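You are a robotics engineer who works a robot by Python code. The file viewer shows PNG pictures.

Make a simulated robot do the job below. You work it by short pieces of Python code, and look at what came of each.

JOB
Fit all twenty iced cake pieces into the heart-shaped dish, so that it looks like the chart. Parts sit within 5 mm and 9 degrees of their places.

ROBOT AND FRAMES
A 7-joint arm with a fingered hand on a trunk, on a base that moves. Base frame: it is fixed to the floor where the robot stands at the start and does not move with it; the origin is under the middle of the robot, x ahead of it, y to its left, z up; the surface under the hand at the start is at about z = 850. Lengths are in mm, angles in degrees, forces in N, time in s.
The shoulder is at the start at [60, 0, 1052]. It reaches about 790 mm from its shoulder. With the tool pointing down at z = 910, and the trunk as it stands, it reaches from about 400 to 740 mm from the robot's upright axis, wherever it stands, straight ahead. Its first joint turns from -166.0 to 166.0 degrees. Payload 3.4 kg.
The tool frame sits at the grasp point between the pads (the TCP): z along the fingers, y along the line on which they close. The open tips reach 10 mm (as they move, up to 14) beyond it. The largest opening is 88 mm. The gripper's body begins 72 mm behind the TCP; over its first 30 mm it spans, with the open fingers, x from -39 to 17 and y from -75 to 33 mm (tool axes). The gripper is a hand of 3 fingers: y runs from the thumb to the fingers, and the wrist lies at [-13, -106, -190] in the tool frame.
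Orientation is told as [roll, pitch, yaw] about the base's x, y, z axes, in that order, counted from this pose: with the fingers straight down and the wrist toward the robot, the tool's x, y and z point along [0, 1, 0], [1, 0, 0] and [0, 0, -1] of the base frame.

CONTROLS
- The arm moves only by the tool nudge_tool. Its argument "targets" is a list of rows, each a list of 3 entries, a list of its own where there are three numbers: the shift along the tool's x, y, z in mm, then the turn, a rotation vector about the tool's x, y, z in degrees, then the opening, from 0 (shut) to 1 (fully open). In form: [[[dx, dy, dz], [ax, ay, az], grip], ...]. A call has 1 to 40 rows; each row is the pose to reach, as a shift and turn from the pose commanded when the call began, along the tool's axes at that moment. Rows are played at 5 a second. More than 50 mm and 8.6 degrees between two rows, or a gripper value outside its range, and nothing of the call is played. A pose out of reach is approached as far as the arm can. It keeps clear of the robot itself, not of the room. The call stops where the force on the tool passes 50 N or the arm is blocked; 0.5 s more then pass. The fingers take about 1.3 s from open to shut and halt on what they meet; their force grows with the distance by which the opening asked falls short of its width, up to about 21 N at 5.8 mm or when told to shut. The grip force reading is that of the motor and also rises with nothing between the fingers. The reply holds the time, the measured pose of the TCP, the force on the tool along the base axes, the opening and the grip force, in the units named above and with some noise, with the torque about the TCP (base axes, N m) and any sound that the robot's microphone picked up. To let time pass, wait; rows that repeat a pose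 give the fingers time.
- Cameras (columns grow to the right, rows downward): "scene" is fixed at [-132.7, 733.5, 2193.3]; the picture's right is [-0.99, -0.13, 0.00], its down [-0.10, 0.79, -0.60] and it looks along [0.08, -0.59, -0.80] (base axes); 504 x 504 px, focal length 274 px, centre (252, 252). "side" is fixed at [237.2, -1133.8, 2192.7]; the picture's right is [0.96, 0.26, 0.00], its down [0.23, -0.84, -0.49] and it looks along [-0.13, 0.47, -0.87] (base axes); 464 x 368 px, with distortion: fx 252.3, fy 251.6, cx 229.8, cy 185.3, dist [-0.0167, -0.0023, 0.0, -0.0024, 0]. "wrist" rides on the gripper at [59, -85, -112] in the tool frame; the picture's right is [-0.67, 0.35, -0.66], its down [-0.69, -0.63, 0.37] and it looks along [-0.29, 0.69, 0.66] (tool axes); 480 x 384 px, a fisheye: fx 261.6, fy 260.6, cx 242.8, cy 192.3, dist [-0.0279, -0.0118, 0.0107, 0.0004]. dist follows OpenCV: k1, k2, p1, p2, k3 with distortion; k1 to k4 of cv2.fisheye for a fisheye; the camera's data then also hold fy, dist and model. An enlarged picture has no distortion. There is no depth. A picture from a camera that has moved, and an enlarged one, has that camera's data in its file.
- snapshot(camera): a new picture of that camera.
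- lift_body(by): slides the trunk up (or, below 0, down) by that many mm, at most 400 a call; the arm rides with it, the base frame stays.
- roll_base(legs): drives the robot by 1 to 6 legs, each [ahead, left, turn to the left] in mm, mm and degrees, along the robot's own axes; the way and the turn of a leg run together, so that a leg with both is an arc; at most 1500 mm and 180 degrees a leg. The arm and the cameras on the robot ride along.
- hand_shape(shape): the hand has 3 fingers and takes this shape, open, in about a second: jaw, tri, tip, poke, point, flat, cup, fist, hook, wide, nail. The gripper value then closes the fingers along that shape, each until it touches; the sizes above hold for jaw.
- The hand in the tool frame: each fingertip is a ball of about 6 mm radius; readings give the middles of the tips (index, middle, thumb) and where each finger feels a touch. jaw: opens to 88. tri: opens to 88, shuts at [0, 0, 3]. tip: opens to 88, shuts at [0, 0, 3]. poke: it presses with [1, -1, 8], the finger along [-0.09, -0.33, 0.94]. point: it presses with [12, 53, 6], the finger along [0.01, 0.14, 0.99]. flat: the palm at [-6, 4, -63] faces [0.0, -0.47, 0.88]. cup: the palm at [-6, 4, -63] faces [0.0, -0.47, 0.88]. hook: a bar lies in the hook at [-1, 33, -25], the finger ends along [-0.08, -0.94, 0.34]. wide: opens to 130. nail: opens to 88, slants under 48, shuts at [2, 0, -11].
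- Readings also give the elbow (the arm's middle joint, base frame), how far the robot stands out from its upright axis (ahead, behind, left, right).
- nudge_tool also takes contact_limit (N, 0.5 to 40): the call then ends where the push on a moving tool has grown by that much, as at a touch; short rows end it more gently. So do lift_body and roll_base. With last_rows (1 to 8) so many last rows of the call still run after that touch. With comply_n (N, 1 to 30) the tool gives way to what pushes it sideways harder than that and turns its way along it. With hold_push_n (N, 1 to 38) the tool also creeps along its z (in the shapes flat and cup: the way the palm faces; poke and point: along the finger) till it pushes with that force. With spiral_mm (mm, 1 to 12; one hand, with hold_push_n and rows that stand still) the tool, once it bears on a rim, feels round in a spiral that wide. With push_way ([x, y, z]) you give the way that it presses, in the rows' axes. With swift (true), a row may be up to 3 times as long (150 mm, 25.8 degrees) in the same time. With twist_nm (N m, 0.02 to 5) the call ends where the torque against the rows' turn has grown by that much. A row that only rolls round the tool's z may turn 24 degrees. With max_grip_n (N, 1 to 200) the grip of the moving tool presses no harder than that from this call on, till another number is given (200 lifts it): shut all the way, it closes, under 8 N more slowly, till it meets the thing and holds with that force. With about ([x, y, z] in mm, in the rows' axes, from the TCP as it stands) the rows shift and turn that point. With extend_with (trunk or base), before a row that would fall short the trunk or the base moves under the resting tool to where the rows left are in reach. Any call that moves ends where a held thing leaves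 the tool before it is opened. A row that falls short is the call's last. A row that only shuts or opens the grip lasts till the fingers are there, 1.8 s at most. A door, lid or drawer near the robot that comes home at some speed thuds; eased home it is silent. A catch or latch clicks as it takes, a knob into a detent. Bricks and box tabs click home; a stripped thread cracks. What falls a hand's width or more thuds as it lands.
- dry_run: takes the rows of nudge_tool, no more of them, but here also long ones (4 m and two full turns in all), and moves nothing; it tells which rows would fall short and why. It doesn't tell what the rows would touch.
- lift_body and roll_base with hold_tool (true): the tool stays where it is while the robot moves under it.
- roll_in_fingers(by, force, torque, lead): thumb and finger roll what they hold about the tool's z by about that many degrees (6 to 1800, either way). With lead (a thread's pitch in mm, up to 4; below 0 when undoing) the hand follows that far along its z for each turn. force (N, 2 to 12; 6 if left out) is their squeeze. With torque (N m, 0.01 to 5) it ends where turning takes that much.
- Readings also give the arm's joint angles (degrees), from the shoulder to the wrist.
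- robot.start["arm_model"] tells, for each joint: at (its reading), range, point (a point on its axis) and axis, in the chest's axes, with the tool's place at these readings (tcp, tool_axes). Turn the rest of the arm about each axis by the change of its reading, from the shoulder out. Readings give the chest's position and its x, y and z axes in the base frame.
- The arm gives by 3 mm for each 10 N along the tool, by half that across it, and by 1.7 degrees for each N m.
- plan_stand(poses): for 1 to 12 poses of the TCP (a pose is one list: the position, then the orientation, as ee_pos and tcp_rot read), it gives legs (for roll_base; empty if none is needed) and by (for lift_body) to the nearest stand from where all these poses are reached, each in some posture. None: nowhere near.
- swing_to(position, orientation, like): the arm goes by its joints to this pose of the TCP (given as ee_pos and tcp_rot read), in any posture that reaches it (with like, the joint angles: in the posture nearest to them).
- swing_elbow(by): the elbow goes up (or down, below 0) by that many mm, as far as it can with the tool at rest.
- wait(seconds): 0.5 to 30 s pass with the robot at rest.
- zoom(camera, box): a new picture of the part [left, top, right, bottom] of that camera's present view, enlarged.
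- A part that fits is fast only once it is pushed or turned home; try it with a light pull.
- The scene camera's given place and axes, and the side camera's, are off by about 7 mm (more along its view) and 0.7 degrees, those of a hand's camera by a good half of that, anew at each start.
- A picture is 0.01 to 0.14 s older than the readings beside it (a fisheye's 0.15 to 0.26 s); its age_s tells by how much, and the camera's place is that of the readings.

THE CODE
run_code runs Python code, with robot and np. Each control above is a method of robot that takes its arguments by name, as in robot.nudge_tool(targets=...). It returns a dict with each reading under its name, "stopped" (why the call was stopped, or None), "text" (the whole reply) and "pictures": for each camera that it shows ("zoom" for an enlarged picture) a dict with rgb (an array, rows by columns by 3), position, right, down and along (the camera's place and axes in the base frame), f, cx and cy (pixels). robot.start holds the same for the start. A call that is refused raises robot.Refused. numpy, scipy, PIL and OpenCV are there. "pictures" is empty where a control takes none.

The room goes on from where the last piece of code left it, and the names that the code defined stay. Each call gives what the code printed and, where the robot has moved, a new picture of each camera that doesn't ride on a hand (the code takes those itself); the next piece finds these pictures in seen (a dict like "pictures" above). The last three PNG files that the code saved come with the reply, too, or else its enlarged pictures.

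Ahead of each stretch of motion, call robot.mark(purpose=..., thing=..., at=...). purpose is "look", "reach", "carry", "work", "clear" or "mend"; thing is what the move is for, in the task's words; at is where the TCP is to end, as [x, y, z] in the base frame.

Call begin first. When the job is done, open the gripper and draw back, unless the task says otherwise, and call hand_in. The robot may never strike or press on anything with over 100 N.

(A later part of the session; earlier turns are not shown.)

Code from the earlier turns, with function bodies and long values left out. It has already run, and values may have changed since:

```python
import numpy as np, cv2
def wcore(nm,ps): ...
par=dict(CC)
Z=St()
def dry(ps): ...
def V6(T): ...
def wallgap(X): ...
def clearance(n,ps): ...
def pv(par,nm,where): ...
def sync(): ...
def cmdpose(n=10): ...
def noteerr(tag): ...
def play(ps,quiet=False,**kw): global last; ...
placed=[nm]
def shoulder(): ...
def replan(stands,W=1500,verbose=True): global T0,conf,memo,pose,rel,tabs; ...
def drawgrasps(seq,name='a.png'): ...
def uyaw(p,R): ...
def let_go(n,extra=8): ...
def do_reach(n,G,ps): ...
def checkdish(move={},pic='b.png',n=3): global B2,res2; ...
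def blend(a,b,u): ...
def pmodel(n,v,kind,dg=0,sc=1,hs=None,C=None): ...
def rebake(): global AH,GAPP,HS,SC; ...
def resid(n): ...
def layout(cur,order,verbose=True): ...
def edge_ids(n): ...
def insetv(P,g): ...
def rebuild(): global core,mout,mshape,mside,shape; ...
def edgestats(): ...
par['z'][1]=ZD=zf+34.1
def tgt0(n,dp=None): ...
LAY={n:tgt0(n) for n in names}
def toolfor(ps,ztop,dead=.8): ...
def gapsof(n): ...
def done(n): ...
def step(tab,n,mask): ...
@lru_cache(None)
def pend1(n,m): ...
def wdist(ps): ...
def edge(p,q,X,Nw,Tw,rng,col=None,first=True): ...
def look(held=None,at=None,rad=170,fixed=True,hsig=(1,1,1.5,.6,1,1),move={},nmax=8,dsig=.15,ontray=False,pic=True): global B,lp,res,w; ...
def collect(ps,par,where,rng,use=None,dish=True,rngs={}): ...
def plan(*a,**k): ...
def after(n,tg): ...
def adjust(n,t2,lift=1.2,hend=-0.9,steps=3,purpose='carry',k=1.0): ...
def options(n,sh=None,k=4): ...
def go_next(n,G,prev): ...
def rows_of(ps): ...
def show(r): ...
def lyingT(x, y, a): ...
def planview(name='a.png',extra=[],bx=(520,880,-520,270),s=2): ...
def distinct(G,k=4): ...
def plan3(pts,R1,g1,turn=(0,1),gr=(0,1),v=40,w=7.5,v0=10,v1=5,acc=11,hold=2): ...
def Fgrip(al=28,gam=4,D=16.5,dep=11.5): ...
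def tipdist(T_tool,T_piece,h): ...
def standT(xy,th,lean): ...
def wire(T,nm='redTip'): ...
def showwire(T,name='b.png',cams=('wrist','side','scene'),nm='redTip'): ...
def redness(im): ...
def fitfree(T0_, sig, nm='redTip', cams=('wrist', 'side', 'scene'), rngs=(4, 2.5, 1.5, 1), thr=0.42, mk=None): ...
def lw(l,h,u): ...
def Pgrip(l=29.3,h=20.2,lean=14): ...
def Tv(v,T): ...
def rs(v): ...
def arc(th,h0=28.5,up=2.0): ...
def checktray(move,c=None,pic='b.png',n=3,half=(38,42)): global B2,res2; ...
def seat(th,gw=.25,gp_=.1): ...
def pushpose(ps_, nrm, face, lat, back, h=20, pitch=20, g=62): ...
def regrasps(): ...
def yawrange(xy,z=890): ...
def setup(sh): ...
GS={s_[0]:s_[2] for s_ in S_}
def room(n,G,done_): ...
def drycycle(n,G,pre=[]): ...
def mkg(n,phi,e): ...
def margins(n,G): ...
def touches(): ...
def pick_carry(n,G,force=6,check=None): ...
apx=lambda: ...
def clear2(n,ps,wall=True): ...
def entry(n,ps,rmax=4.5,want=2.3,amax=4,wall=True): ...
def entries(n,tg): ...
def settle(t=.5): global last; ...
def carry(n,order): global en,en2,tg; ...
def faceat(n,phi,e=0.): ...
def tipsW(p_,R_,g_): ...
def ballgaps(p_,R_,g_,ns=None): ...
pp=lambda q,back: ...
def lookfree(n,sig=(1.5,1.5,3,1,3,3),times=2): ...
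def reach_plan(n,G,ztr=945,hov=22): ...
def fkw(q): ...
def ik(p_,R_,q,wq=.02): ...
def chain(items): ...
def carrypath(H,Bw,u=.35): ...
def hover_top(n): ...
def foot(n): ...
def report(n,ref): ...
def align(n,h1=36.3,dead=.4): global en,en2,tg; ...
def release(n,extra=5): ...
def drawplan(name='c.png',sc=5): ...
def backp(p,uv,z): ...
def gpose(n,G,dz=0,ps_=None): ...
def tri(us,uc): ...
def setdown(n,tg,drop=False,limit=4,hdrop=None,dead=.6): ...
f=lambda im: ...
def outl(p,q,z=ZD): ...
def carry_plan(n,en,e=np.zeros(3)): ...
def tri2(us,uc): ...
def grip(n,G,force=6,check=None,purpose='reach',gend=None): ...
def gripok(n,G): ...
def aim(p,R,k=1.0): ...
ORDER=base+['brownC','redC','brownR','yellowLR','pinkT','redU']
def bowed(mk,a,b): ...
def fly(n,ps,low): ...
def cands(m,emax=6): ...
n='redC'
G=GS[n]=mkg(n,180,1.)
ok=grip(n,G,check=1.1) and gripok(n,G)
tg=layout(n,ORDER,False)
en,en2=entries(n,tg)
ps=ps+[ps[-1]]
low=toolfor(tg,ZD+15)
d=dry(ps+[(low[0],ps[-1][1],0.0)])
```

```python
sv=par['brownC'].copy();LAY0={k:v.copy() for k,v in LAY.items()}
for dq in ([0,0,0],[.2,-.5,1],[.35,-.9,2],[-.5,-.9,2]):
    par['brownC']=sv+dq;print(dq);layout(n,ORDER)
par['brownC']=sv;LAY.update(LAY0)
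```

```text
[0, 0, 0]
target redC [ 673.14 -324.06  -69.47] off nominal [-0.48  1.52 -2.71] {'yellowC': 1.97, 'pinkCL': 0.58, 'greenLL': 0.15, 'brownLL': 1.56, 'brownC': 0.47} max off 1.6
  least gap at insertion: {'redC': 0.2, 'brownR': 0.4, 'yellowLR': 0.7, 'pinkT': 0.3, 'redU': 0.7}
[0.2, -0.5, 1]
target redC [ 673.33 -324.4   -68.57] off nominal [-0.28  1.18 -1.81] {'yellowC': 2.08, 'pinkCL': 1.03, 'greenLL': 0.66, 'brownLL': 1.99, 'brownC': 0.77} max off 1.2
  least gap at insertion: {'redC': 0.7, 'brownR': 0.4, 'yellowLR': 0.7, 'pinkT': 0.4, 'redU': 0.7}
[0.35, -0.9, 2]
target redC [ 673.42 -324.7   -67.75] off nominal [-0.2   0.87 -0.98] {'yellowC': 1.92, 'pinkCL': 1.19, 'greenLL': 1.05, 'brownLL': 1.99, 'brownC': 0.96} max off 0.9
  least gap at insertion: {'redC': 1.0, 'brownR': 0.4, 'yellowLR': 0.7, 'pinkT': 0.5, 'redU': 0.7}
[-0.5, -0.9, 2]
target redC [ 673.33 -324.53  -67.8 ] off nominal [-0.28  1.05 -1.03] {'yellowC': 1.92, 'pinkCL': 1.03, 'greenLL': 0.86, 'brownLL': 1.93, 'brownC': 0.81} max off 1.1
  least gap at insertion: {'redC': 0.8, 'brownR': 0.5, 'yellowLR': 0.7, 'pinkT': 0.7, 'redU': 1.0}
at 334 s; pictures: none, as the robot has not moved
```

```python
tg=layout(n,ORDER,False);en,en2=entries(n,tg);tg=en+[0,-.15,.4]
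r=setdown(n,tg,drop=True,limit=3,dead=.3);report(n,tg)
```

```text
target redC [ 673.14 -324.06  -69.47] off nominal [-0.48  1.52 -2.71] {'yellowC': 1.97, 'pinkCL': 0.58, 'greenLL': 0.15, 'brownLL': 1.56, 'brownC': 0.47} max off 1.6
  entry [ 0.44  0.07 -0.12] clear 0.43 then [ 0.44  0.07 -0.12] clear 0.43
{'time': 335.6, 'ee_pos': [671.2, -320.9, 900.4], 'wrist_force': [-0.8, 0.1, -0.8], 'opening': 29.9, 'finger_force': 5.6, 'fingertips': [[5.3, 21.1, 3.5], [-8.7, 20.7, 2.5], [0.6, -23.6, 2.6]], 'joint angles': [73.4, 80.9, 86.0, 70.9, -43.6, 101.1, -106.0], 'elbow': [412.1, -391.3, 1087.0]} ['mean force: [0.14, -0.22, -0.51]', 'touch: [[2.1, 17.8, 3.0], [-7.5, 17.8, 3.1], [-0.5, -18.8, 3.5]]', 'trunk travel left (down, up): [-524.0, 66.0]']
tool [ 672.82 -321.22  901.16] [ -0.11  -1.18 111.18] -cmd [ 1.46 -1.34 -0.  ] [0.01 0.16 0.12] -ee [ 1.6 -0.3  0.8] -cam [ 0.5 -0.1 -0.4] sd [0.16 0.17 0.09] dish [ 0.01  0.   -0.01] 49/49 148/159 176/176
  held redC [ 674.34 -323.28  -69.08  906.66    0.66   -0.2 ] slip [ 0.1  -0.36 -0.07 -0.53  0.97 -0.11] sd [0.11 0.23 0.52 0.23 0.43 0.6 ] 106/106 3/8 26/29
   yellowC [ 714.49 -301.45  -68.45] chg [ 0.01 -0.07  0.11] sd [0.12 0.12 0.38] 63/69 0/0 71/74
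   pinkCL [ 680.28 -280.86  -68.45] chg [-0.02  0.21  0.11] sd [0.22 0.23 0.77] 0/0 0/0 52/69
   greenLL [ 637.58 -295.68  -66.65] chg [-0.03 -0.   -0.22] sd [0.1  0.11 0.34] 114/118 0/0 78/84
   brownLL [ 628.87 -333.    -69.09] chg [-0.19  0.06 -0.37] sd [0.09 0.1  0.29] 127/131 30/43 51/75
   brownC [ 692.52 -355.24  -69.88] chg [ 0.17 -0.19 -0.26] sd [0.09 0.11 0.34] 115/115 51/56 16/21
  off target [0.77 0.87] 0.12 height 15.79 gaps {'yellowC': 0.54, 'pinkCL': -0.12, 'greenLL': 0.69, 'brownLL': 3.25, 'brownC': 0.76}
  foot off [0.88 1.24] 0.12 height 15.8 tilt [ 0.7 -0.2] foot gaps {'yellowC': 0.25, 'pinkCL': -0.51, 'greenLL': 0.54, 'brownLL': 3.4, 'brownC': 1.07, 'wall': 42.69}
at 336 s; pictures: scene, side, a.png
```

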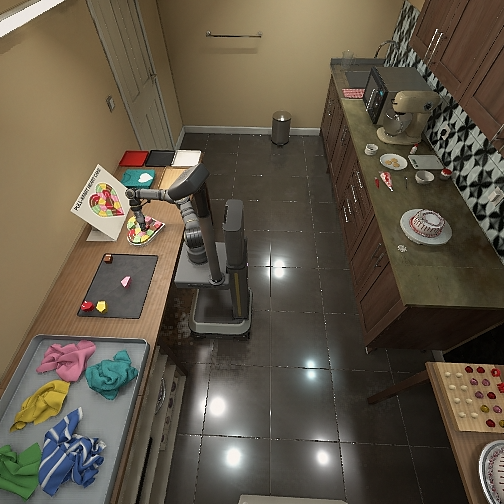

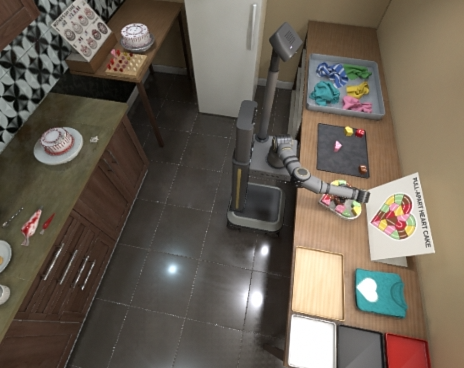

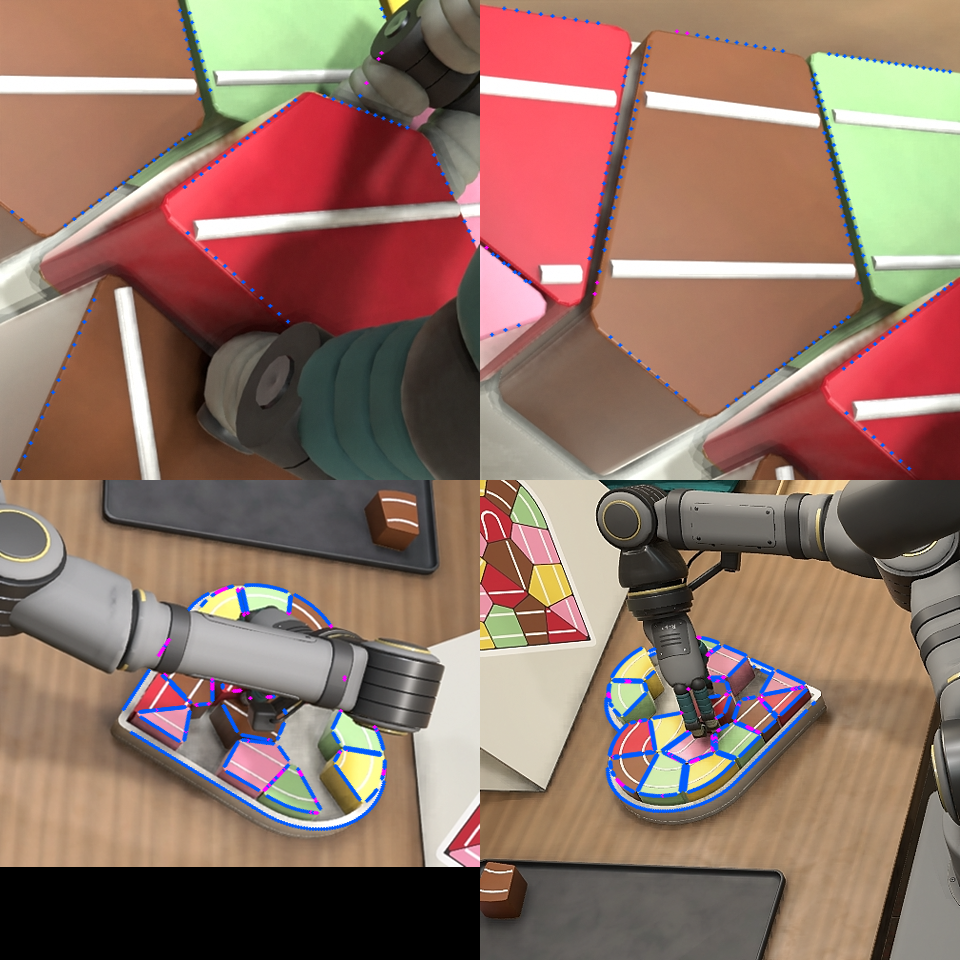

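```python
release(n)
```

```text
{'time': 336.9, 'ee_pos': [671.1, -321.1, 900.4], 'wrist_force': [0.3, -0.8, -0.2], 'opening': 37.4, 'finger_force': 0.1, 'fingertips': [[4.6, 24.7, 3.4], [-9.0, 25.5, 3.1], [-0.4, -27.1, 3.3]], 'joint angles': [73.4, 80.9, 86.0, 70.8, -43.6, 101.1, -106.0], 'elbow': [412.1, -391.3, 1087.0]} ['mean force: [0.07, 0.05, -0.14]', 'trunk travel left (down, up): [-524.0, 66.0]']
tool [ 672.6  -321.49  900.94] [ -0.12  -1.13 111.15] -cmd [ 1.24 -1.61 -0.22] [-0.01  0.21  0.09] -ee [ 1.5 -0.4  0.5] -cam [ 0.4 -0.2 -0.5] sd [0.15 0.15 0.09] dish [-0.   -0.03 -0.  ] 74/74 149/160 177/177
   yellowC [ 714.48 -301.47  -68.51] chg [-0.01 -0.02 -0.06] sd [0.13 0.13 0.39] 37/39 0/0 72/73
   pinkCL [ 680.3  -280.66  -68.67] chg [ 0.02  0.2  -0.22] sd [0.18 0.17 0.59] 19/19 0/0 53/71
   greenLL [ 637.59 -295.75  -66.69] chg [ 0.01 -0.07 -0.05] sd [0.09 0.1  0.32] 147/151 0/0 79/85
   redC [ 672.55 -324.29  -68.88  890.71   -0.23    0.12] chg [-1.91 -1.39  0.2  -0.16 -0.23  0.12] sd [0.12 0.19 0.54 0.19 0.37 0.4 ] 88/90 16/26 28/34
   brownLL [ 628.98 -333.05  -68.96] chg [ 0.11 -0.05  0.13] sd [0.09 0.09 0.26] 114/116 33/42 54/75
   brownC [ 692.52 -355.21  -69.92] chg [ 0.01  0.03 -0.05] sd [0.08 0.1  0.32] 138/138 51/60 17/39
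  landed off target [-1.03 -0.15] 0.32 height -0.16 tilt [-0.2  0.1] {'yellowC': 2.62, 'pinkCL': 1.41, 'greenLL': -0.06, 'brownLL': 1.27, 'brownC': 0.34}
at 337 s; pictures: scene, side, a.png
```

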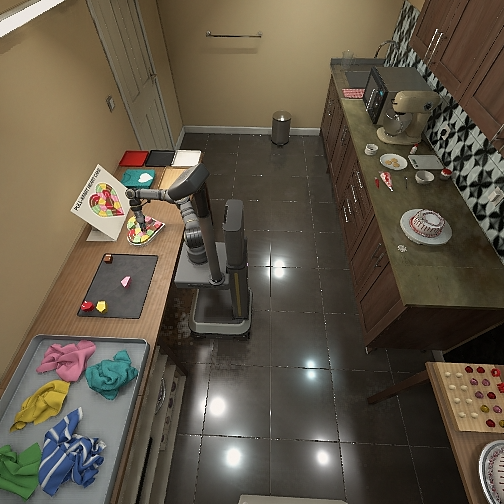

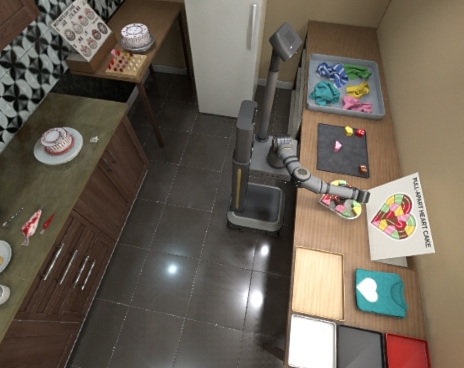

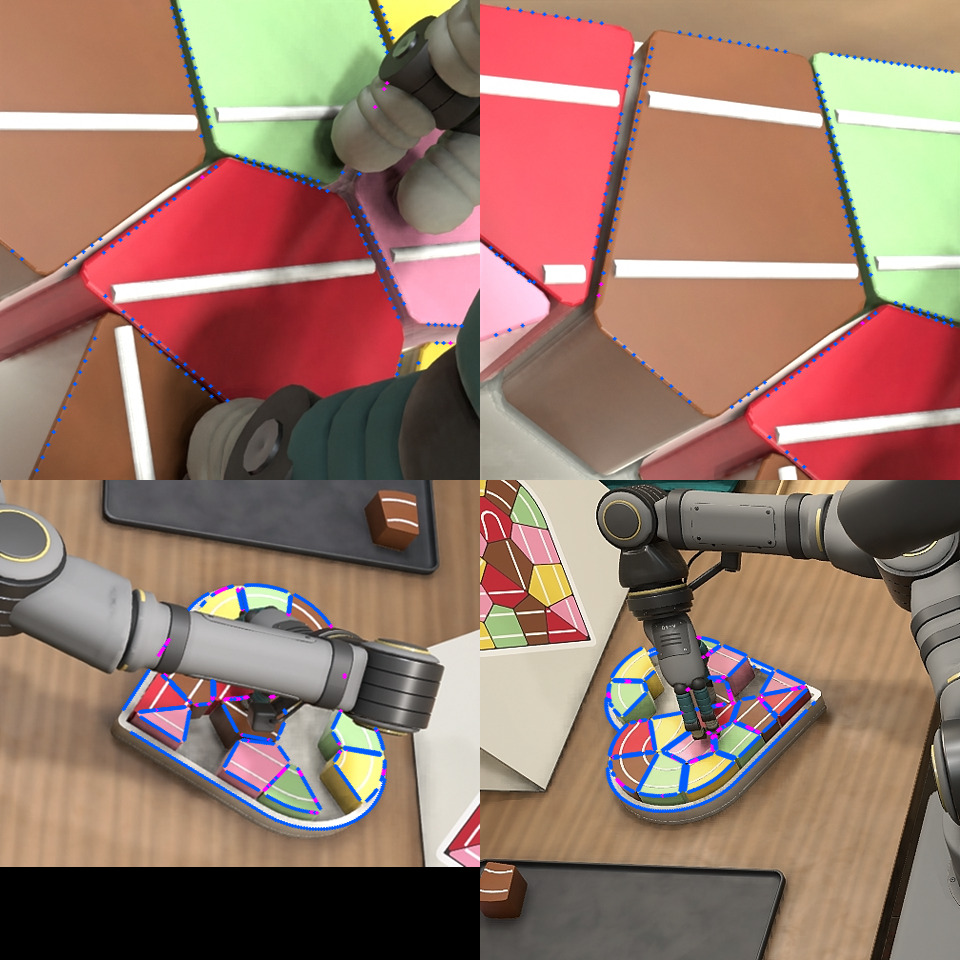

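```python
done(n);prev=None
n='brownR';G=GS[n]
ok=go_next(n,G,None);print(ok)
checkdish({'redC':(.5,.5,1),'brownC':(.3,.3,.6),'greenR':(.3,.3,.6),'yellowTR':(.3,.3,.6)})
```

```text
{'time': 340.0, 'ee_pos': [814.7, -82.3, 906.3], 'wrist_force': [-0.8, -0.2, -0.1], 'opening': 56.0, 'finger_force': 0.0, 'fingertips': [[5.7, 33.6, 4.0], [-9.6, 33.9, 3.2], [0.4, -35.2, 2.5]], 'joint angles': [34.7, 80.0, 81.3, 51.4, -41.7, 77.7, -74.4], 'elbow': [524.5, -266.1, 1091.4]} ['mean force: [-0.34, 0.13, -0.06]', 'trunk travel left (down, up): [-524.0, 66.0]']
tool [816.86 -82.99 906.22] [-0.35  0.17 90.96] -cmd [ 0.81 -0.96 -0.34] [-0.35  0.17  0.39] -ee [ 2.2 -0.7 -0.1] -cam [ 1.3 -0.5 -0.7] sd [0.34 0.4  0.43] dish [-0.04 -0.   -0.  ] 0/0 38/40 74/74
   brownR [817.48 -82.26  89.  ] chg [-0.07  0.13  0.43] sd [0.26 0.24 0.38] 109/111 7/8 53/64
True
dish [ 0.01 -0.01 -0.01]
   yellowTR [ 787.23 -386.13  -67.02] chg [-0.07 -0.04 -0.07] sd [0.14 0.14 0.41] 121 91% clear -0.03 off [ 0.6 -0.4 -0.2]
   greenR [ 728.27 -423.05  -64.44] chg [-0.06 -0.07  0.01] sd [0.2  0.18 0.48] 55 89% clear 0.11 off [-0.1 -0.2  2.4]
   brownC [ 692.49 -355.51  -69.59] chg [-0.03 -0.3   0.33] sd [0.12 0.12 0.42] 181 86% clear 0.69 off [ 0.2  1.6 -2.8]
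   redC [ 672.45 -324.37  -68.78] chg [-0.1  -0.08  0.1 ] sd [0.15 0.15 0.57] 148 78% clear -0.02 off [-1.2  1.3 -2. ]
at 340 s; pictures: scene, side, a.png, b.png
```

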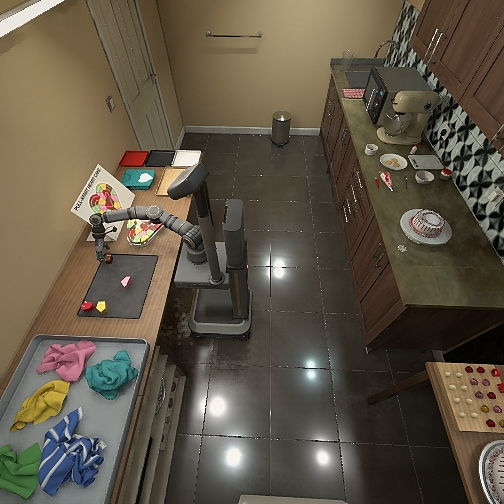

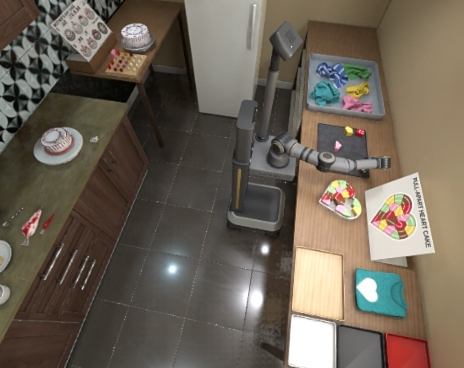

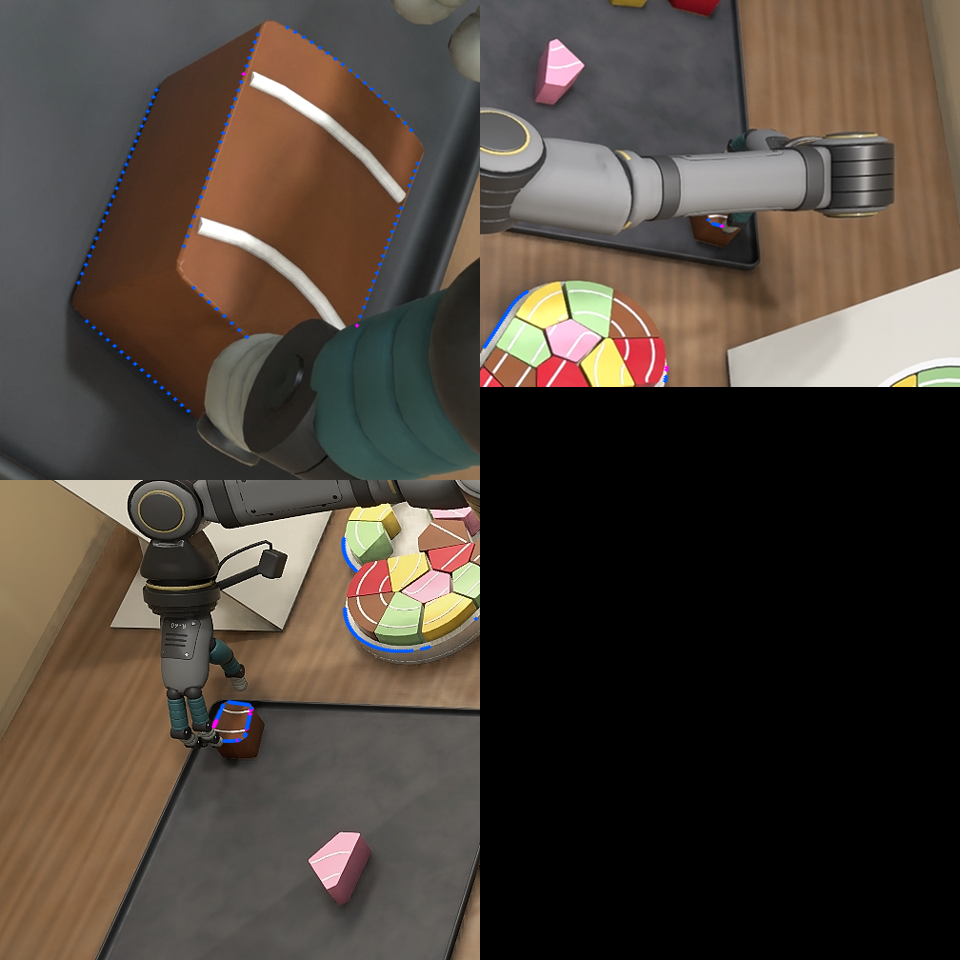

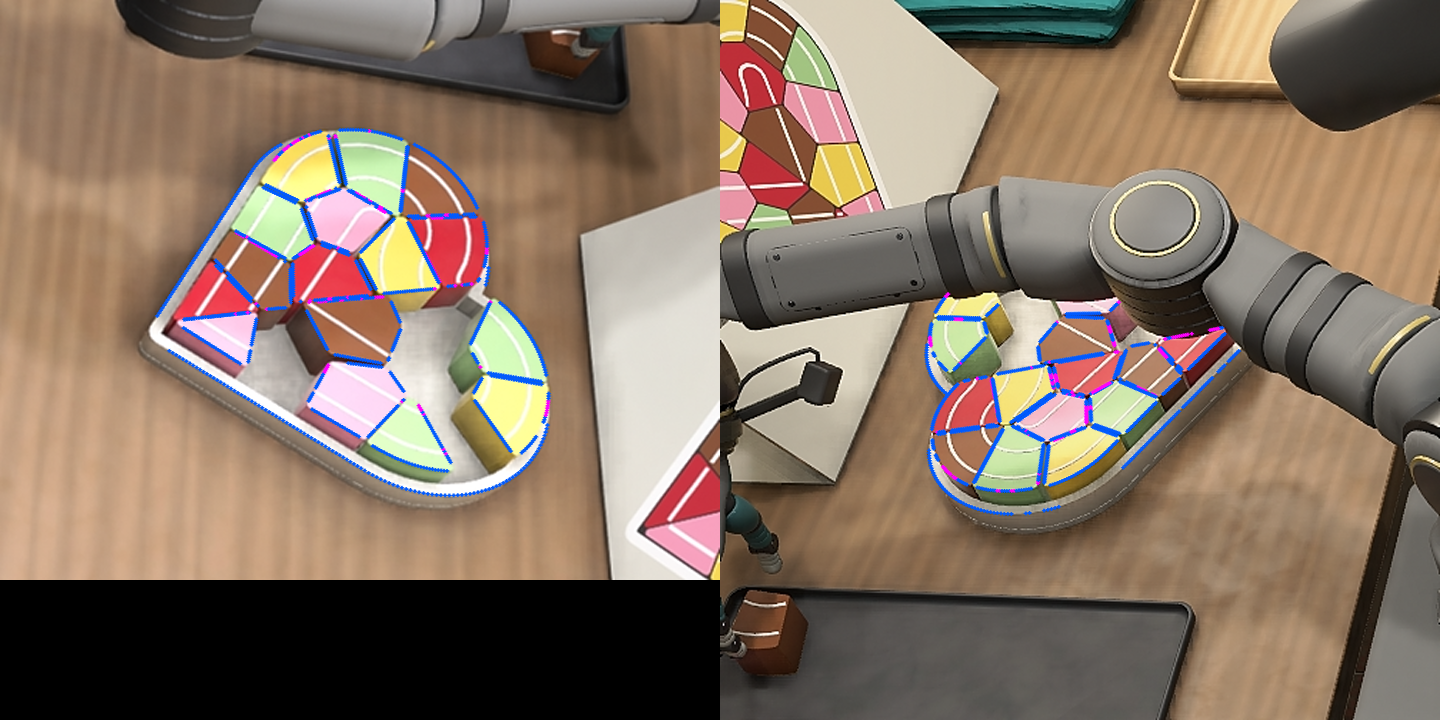

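```python
ok=grip(n,G) and gripok(n,G);print(ok)
if ok:
    tg=layout(n,ORDER);en,en2=entries(n,tg)
    ps=carry_plan(n,en,np.array([1.3,-2.,.3]));ps=ps+[ps[-1]];low=toolfor(tg,ZD);print(len(ps),wdist(ps).round())
    d=dry(ps+[(low[0],ps[-1][1],0.0)]);print(d)
    if 'every' in d: fly(n,ps,low)
```

```text
{'time': 342.9, 'ee_pos': [817.7, -81.2, 885.4], 'wrist_force': [0.6, -0.3, 0.3], 'opening': 42.1, 'finger_force': 6.1, 'fingertips': [[5.1, 28.2, 4.0], [-9.6, 27.7, 3.6], [0.8, -26.4, 2.9]], 'joint angles': [33.6, 82.3, 80.1, 49.8, -41.7, 76.8, -76.0], 'elbow': [529.9, -261.5, 1079.3]} ['mean force: [0.08, -0.2, 0.26]', 'touch: [[5.6, 23.8, 3.9], [-8.6, 24.0, 3.5], [0.3, -22.9, 3.2]]', 'trunk travel left (down, up): [-524.0, 66.0]']
tool [818.69 -81.06 884.68] [ 0.19 -0.19 90.99] -cmd [ 1.96  0.02 -0.2 ] [-0.02 -0.08  0.23] -ee [ 1.   0.1 -0.7] -cam [ 1.  -0.5 -1. ] sd [0.34 0.48 0.41] dish [-0.03  0.01  0.  ] 0/0 33/33 74/74
   brownR [817.38 -80.86  89.08 888.92  -0.03   0.44] chg [-0.1   1.4   0.08  0.06 -0.03  0.44] sd [0.33 0.32 0.46 0.24 0.31 0.29] 117/120 0/0 42/63
  err [ 1.96  0.02 -0.2 ] in hand [ 1.3  0.2 -4.2] planned [ 0.3  0.5 -4.3] turn -0.1
  touches 3 width -0.9
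True
target brownR [ 760.18 -411.27  -65.94] off nominal [ 0.21 -0.15  0.84] {'greenR': 0.74, 'yellowTR': 0.71, 'wall': 0.4} max off 0.8
  least gap at insertion: {'brownR': 0.4, 'yellowLR': 0.7, 'pinkT': 0.3, 'redU': 0.7}
  entry [ 2.83 -4.12 -0.01] clear 1.11 then [-0.01  0.02 -0.03] clear 0.72
28 [547. 548. 549. 539. 524. 509. 495. 481. 468. 457. 446. 437. 430. 424. 420. 418. 418. 420. 424. 431. 440. 449. 453. 451. 450. 450. 450. 450.]
every row is in reach
{'time': 348.6, 'ee_pos': [758.8, -414.4, 931.6], 'wrist_force': [0.3, 0.4, -0.3], 'opening': 41.6, 'finger_force': 6.2, 'fingertips': [[4.9, 27.5, 2.5], [-9.5, 26.9, 3.1], [0.0, -29.1, 3.4]], 'joint angles': [48.9, 34.3, 30.5, 91.2, -62.9, 45.7, 83.0], 'elbow': [420.4, -273.0, 1248.5]} ['mean force: [0.04, 0.01, -0.24]', 'touch: [[4.3, 23.2, 2.5], [-8.9, 23.1, 3.7], [-0.6, -23.1, 3.9]]', 'trunk travel left (down, up): [-524.0, 66.0]']
tool [ 760.34 -415.45  931.61] [  0.43  -0.16 -63.77] -cmd [-0.04 -1.68  0.76] [ 0.43 -0.16  0.27] -ee [ 1.5 -1.1  0. ] -cam [-0.5 -1.2  1. ] sd [0.19 0.18 0.15] dish [-0.03 -0.03 -0.  ] 127/127 154/156 143/143
  held brownR [ 760.23 -415.91  -64.53  932.52    1.7    -1.48] slip [-1.37 -0.82  1.15 -3.33  1.35 -0.89] sd [0.13 0.15 0.39 0.15 0.37 0.38] 133/134 36/70 15/20
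   greenR [ 728.3  -423.15  -64.53] chg [ 0.02 -0.1  -0.09] sd [0.11 0.12 0.35] 28/28 49/54 51/59
   yellowTR [ 787.48 -385.91  -66.78] chg [0.25 0.22 0.24] sd [0.09 0.1  0.26] 138/140 4/9 52/58
  off entry [-2.78 -0.52] 1.42 height 41.7 depth -0.9
  foot off [-1.93  0.46] 1.42 height 41.7 tilt [ 1.7 -1.5] foot gaps {'greenR': 0.07, 'yellowTR': 2.31, 'wall': -3.55}
at 349 s; pictures: scene, side, a.png
```

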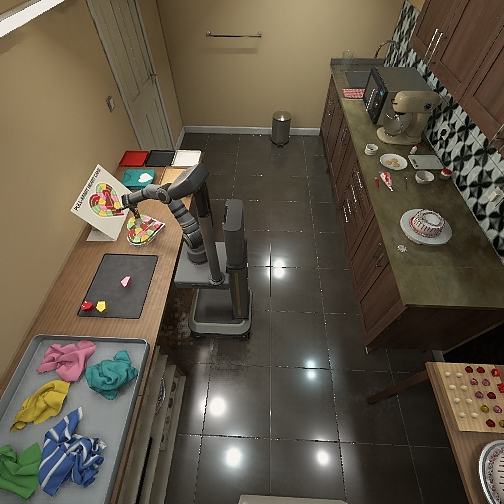

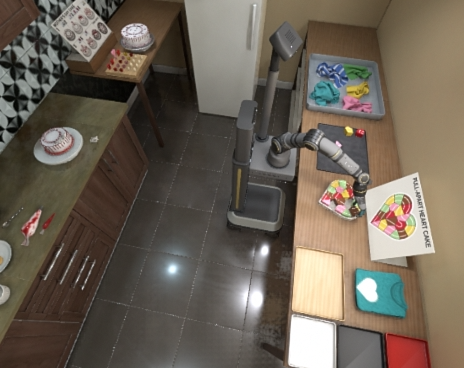

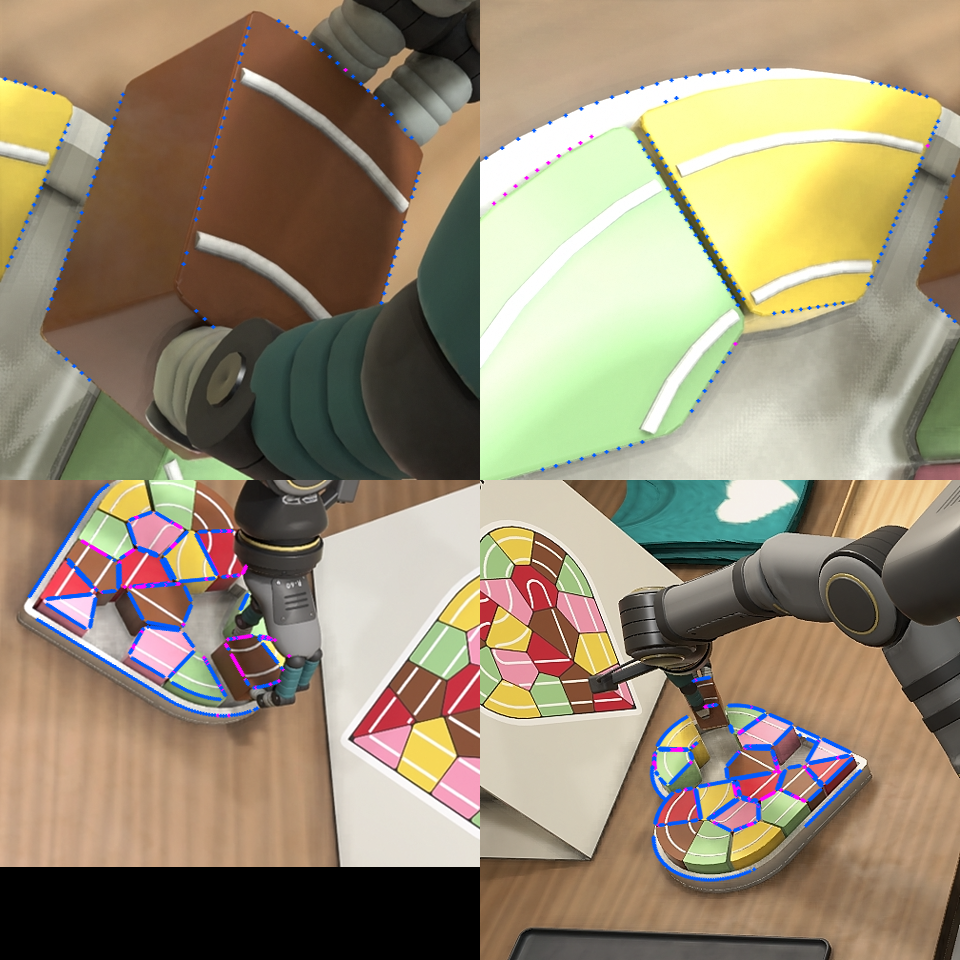

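```python
align(n,dead=.6);print('depth',Z.inhand[2,3].round(1))
```

```text
target brownR [ 760.27 -411.21  -65.84] off nominal [ 0.33 -0.05  0.95] {'greenR': 0.94, 'yellowTR': 1.01, 'wall': 0.44} max off 0.8
  entry [ 2.86 -4.07 -0.01] clear 1.36 then [-0.05  0.2  -0.11] clear 0.96
tool [ 763.21 -414.16  925.57] [ -1.27  -1.01 -65.11] -cmd [ 0.55 -1.16 -0.1 ] [ 0.09 -0.31  0.13] -ee [ 1.3 -0.3  0.4] -cam [ 0.3 -1.   0.1] sd [0.17 0.18 0.14] dish [ 0.    0.03 -0.01] 121/121 156/157 144/144
  held brownR [ 762.91 -414.8   -65.8   926.16    0.12   -0.83] slip [-0.2  -0.21  0.09 -0.34 -0.06 -0.5 ] sd [0.11 0.15 0.37 0.14 0.37 0.34] 104/107 45/73 24/41
   greenR [ 728.31 -423.18  -64.59] chg [ 0.02 -0.02 -0.05] sd [0.1  0.11 0.3 ] 25/27 55/55 68/79
   yellowTR [ 787.38 -385.89  -66.77] chg [-0.1   0.02  0.01] sd [0.09 0.1  0.24] 109/112 6/20 50/59
  foot off [0.26 0.55] 0.05 height 35.3 tilt [ 0.1 -0.8] foot gaps {'greenR': 1.89, 'yellowTR': 0.74, 'wall': -4.17}
depth -0.6
at 350 s; pictures: scene, side, a.png
```

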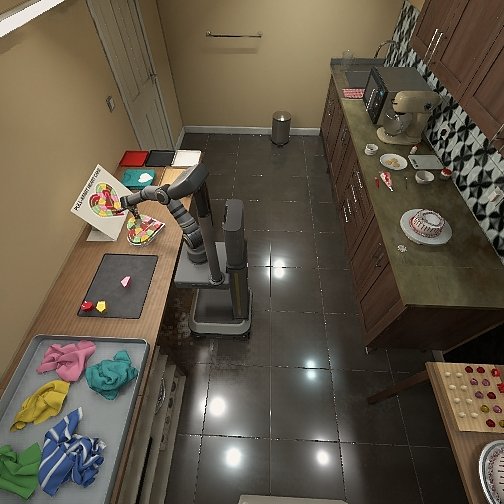

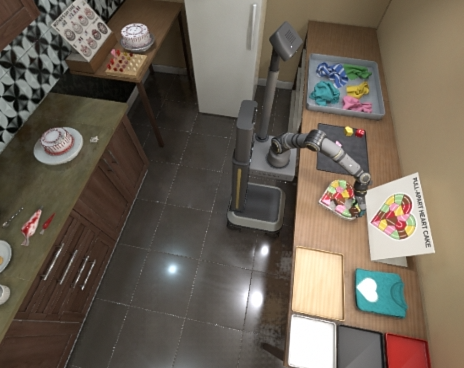

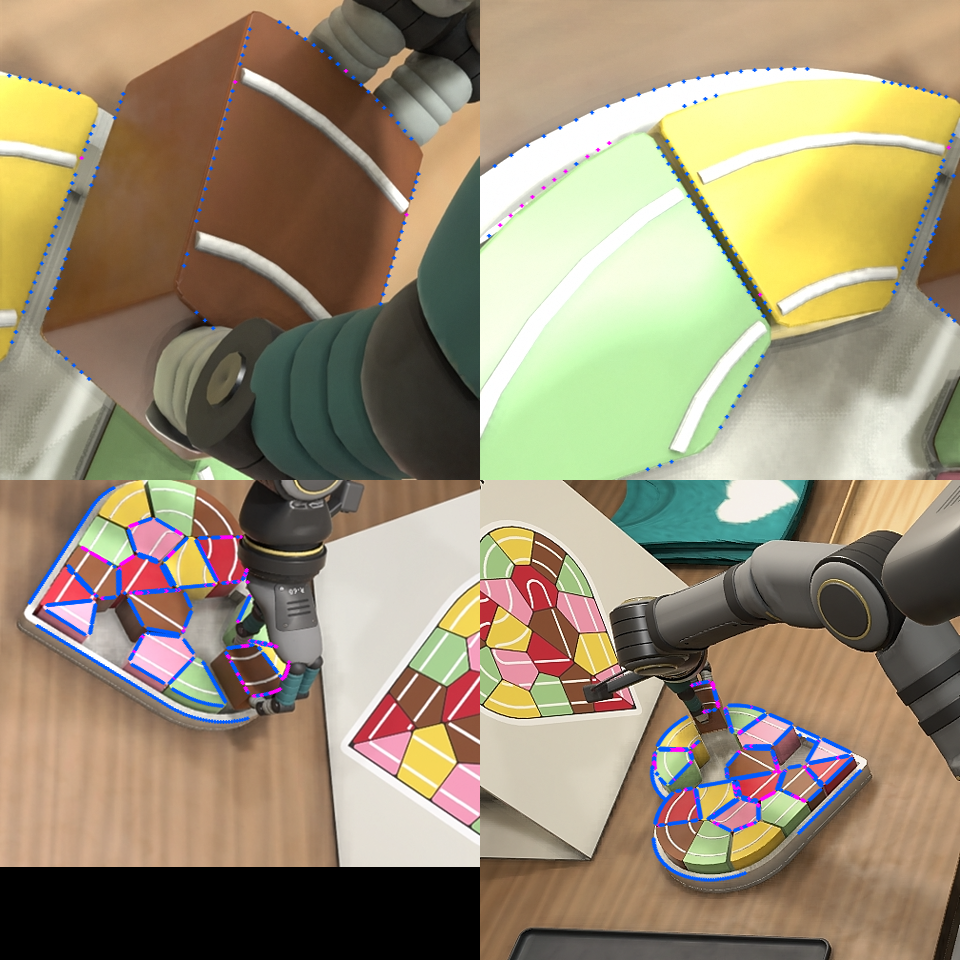

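```python
tg=layout(n,ORDER,False);en,en2=entries(n,tg)
u=(en-tg)[:2];u/=np.linalg.norm(u);en2=tg+np.r_[-1.3*u,0];print(clear2(n,en2),clear2(n,en2,False),wallgap(wcore(n,en2)).min()-2)
r=setdown(n,tg,limit=3);report(n,tg)
```

```text
target brownR [ 760.23 -411.21  -65.83] off nominal [ 0.29 -0.05  0.97] {'greenR': 0.93, 'yellowTR': 0.97, 'wall': 0.45} max off 0.8
  entry [ 2.86 -4.09 -0.  ] clear 1.34 then [-0.07  0.17 -0.05] clear 0.94
0.8205807295328755 0.8205807295328755 1.6937511741296816
{'time': 353.0, 'ee_pos': [759.6, -409.9, 890.4], 'wrist_force': [-0.3, -0.6, 0.7], 'opening': 41.6, 'finger_force': 6.2, 'fingertips': [[4.9, 27.5, 2.5], [-9.5, 26.9, 3.1], [-1.4, -28.2, 2.6]], 'joint angles': [43.8, 38.6, 25.9, 92.0, -69.0, 44.8, 91.5], 'elbow': [437.8, -270.2, 1234.6]} ['mean force: [0.33, -0.23, 0.36]', 'touch: [[5.3, 23.1, 2.7], [-9.1, 22.4, 2.9], [-1.5, -23.7, 2.4]]', 'trunk travel left (down, up): [-524.0, 66.0]']
tool [ 761.1  -410.82  890.19] [ -1.23  -1.03 -65.1 ] -cmd [ 1.12 -1.4   0.51] [ 0.32 -0.28  0.11] -ee [ 1.5 -0.9 -0.2] -cam [ 0.4 -0.9 -0.2] sd [0.16 0.16 0.12] dish [ 0.04 -0.    0.01] 99/99 147/147 145/145
  held brownR [ 760.42 -411.65  -64.67  890.99    0.1    -0.49] slip [-0.38 -0.19  1.12  0.22 -0.01  0.38] sd [0.13 0.16 0.46 0.18 0.36 0.47] 111/112 19/72 15/44
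   greenR [ 728.4  -423.09  -64.76] chg [ 0.09  0.09 -0.17] sd [0.11 0.12 0.34] 27/31 56/56 69/79
   yellowTR [ 787.57 -385.98  -66.54] chg [ 0.19 -0.1   0.23] sd [0.09 0.12 0.29] 131/134 18/27 53/59
  off target [ 0.19 -0.44] 1.16 height 0.12 gaps {'greenR': 1.09, 'yellowTR': 0.86, 'wall': -0.22}
  foot off [ 0.47 -0.38] 1.16 height 0.1 tilt [ 0.1 -0.5] foot gaps {'greenR': 1.37, 'yellowTR': 0.6, 'wall': -0.26}
at 353 s; pictures: scene, side, a.png
```

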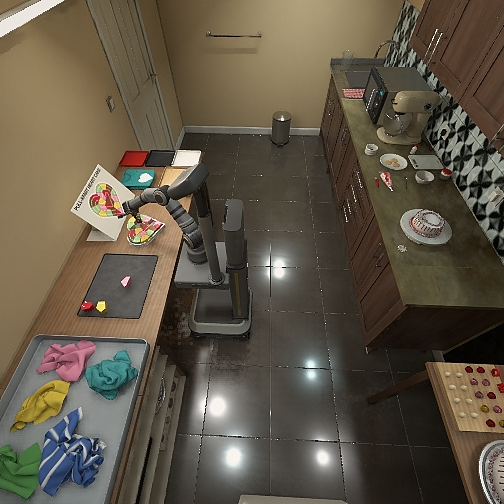

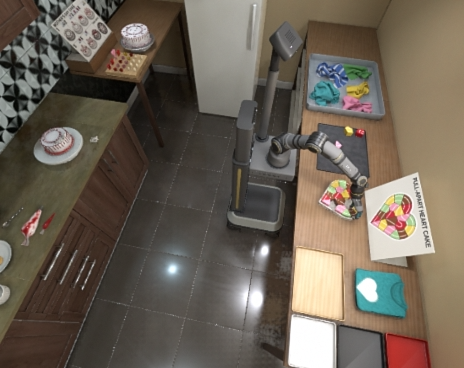

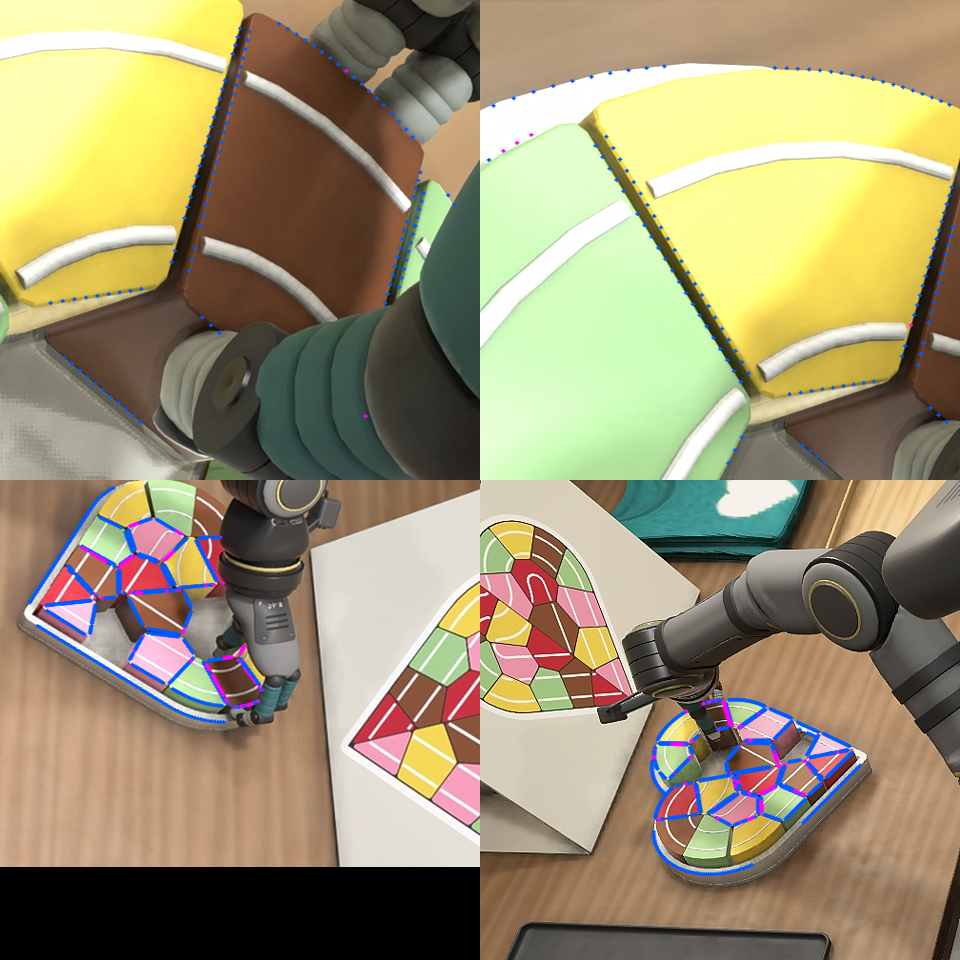

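```python
done(n);prev=n;DRD=6.0
n='yellowLR';G=GS[n];print(G.round(1),margins(n,G),room(n,G,placed)[0],drycycle(n,G))
ps=reach_plan(n,G);print(len(ps),wdist(ps).round())
ok=go_next(n,G,prev);print(ok)
```

```text
[  0.   72.    2.    0.9  42.   -0.1  28.5 -26.3   8.7] [[-3.0, 12.0], [-12.0, 3.5], [-12.0, 12.0]] {} every row is in reach
22 [449. 449. 437. 420. 403. 389. 379. 372. 369. 370. 376. 385. 397. 413. 433. 454. 472. 474. 472. 472. 472. 472.]
{'time': 359.6, 'ee_pos': [714.6, 216.9, 905.4], 'wrist_force': [-0.2, 0.0, 0.0], 'opening': 52.2, 'finger_force': 0.1, 'fingertips': [[5.4, 31.8, 2.5], [-9.5, 31.7, 4.4], [-0.3, -32.4, 1.7]], 'joint angles': [-0.5, 52.1, 54.6, 84.5, -74.9, 37.9, 50.4], 'elbow': [499.2, -119.4, 1196.6]} ['mean force: [0.2, -0.06, 0.2]', 'trunk travel left (down, up): [-524.0, 66.0]']
tool [716.21 217.92 903.96] [-0.18  0.03 36.33] -cmd [ 0.79  0.06 -0.9 ] [-0.18  0.03  0.33] -ee [ 1.6  1.  -1.4] -cam [ 0.1  1.4 -0.7] sd [0.32 0.33 0.38] dish [0. 0. 0.] 0/0 0/0 0/0
   yellowLR [717.14 215.05 324.34] chg [ 0.24 -0.1   0.34] sd [0.16 0.17 0.27] 165/166 68/73 77/77
dish [ 0.04  0.02 -0.  ]
   yellowTR [ 787.4  -386.09  -66.67] chg [-0.17 -0.1  -0.13] sd [0.14 0.15 0.49] 126 92% clear -0.21 off [ 0.7 -0.4  0.1]
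   greenR [ 728.29 -423.09  -64.55] chg [-0.11 -0.    0.21] sd [0.21 0.2  0.56] 55 100% clear 0.08 off [-0.1 -0.3  2.2]
   brownR [ 760.92 -411.49  -64.51] chg [0.5  0.16 0.16] sd [0.21 0.18 0.78] 87 73% clear -0.26 off [ 0.9 -0.4  2.3]
{'greenR': 1.69, 'yellowTR': 0.07, 'wall': -0.26}
True
at 360 s; pictures: scene, side, a.png, b.png
```

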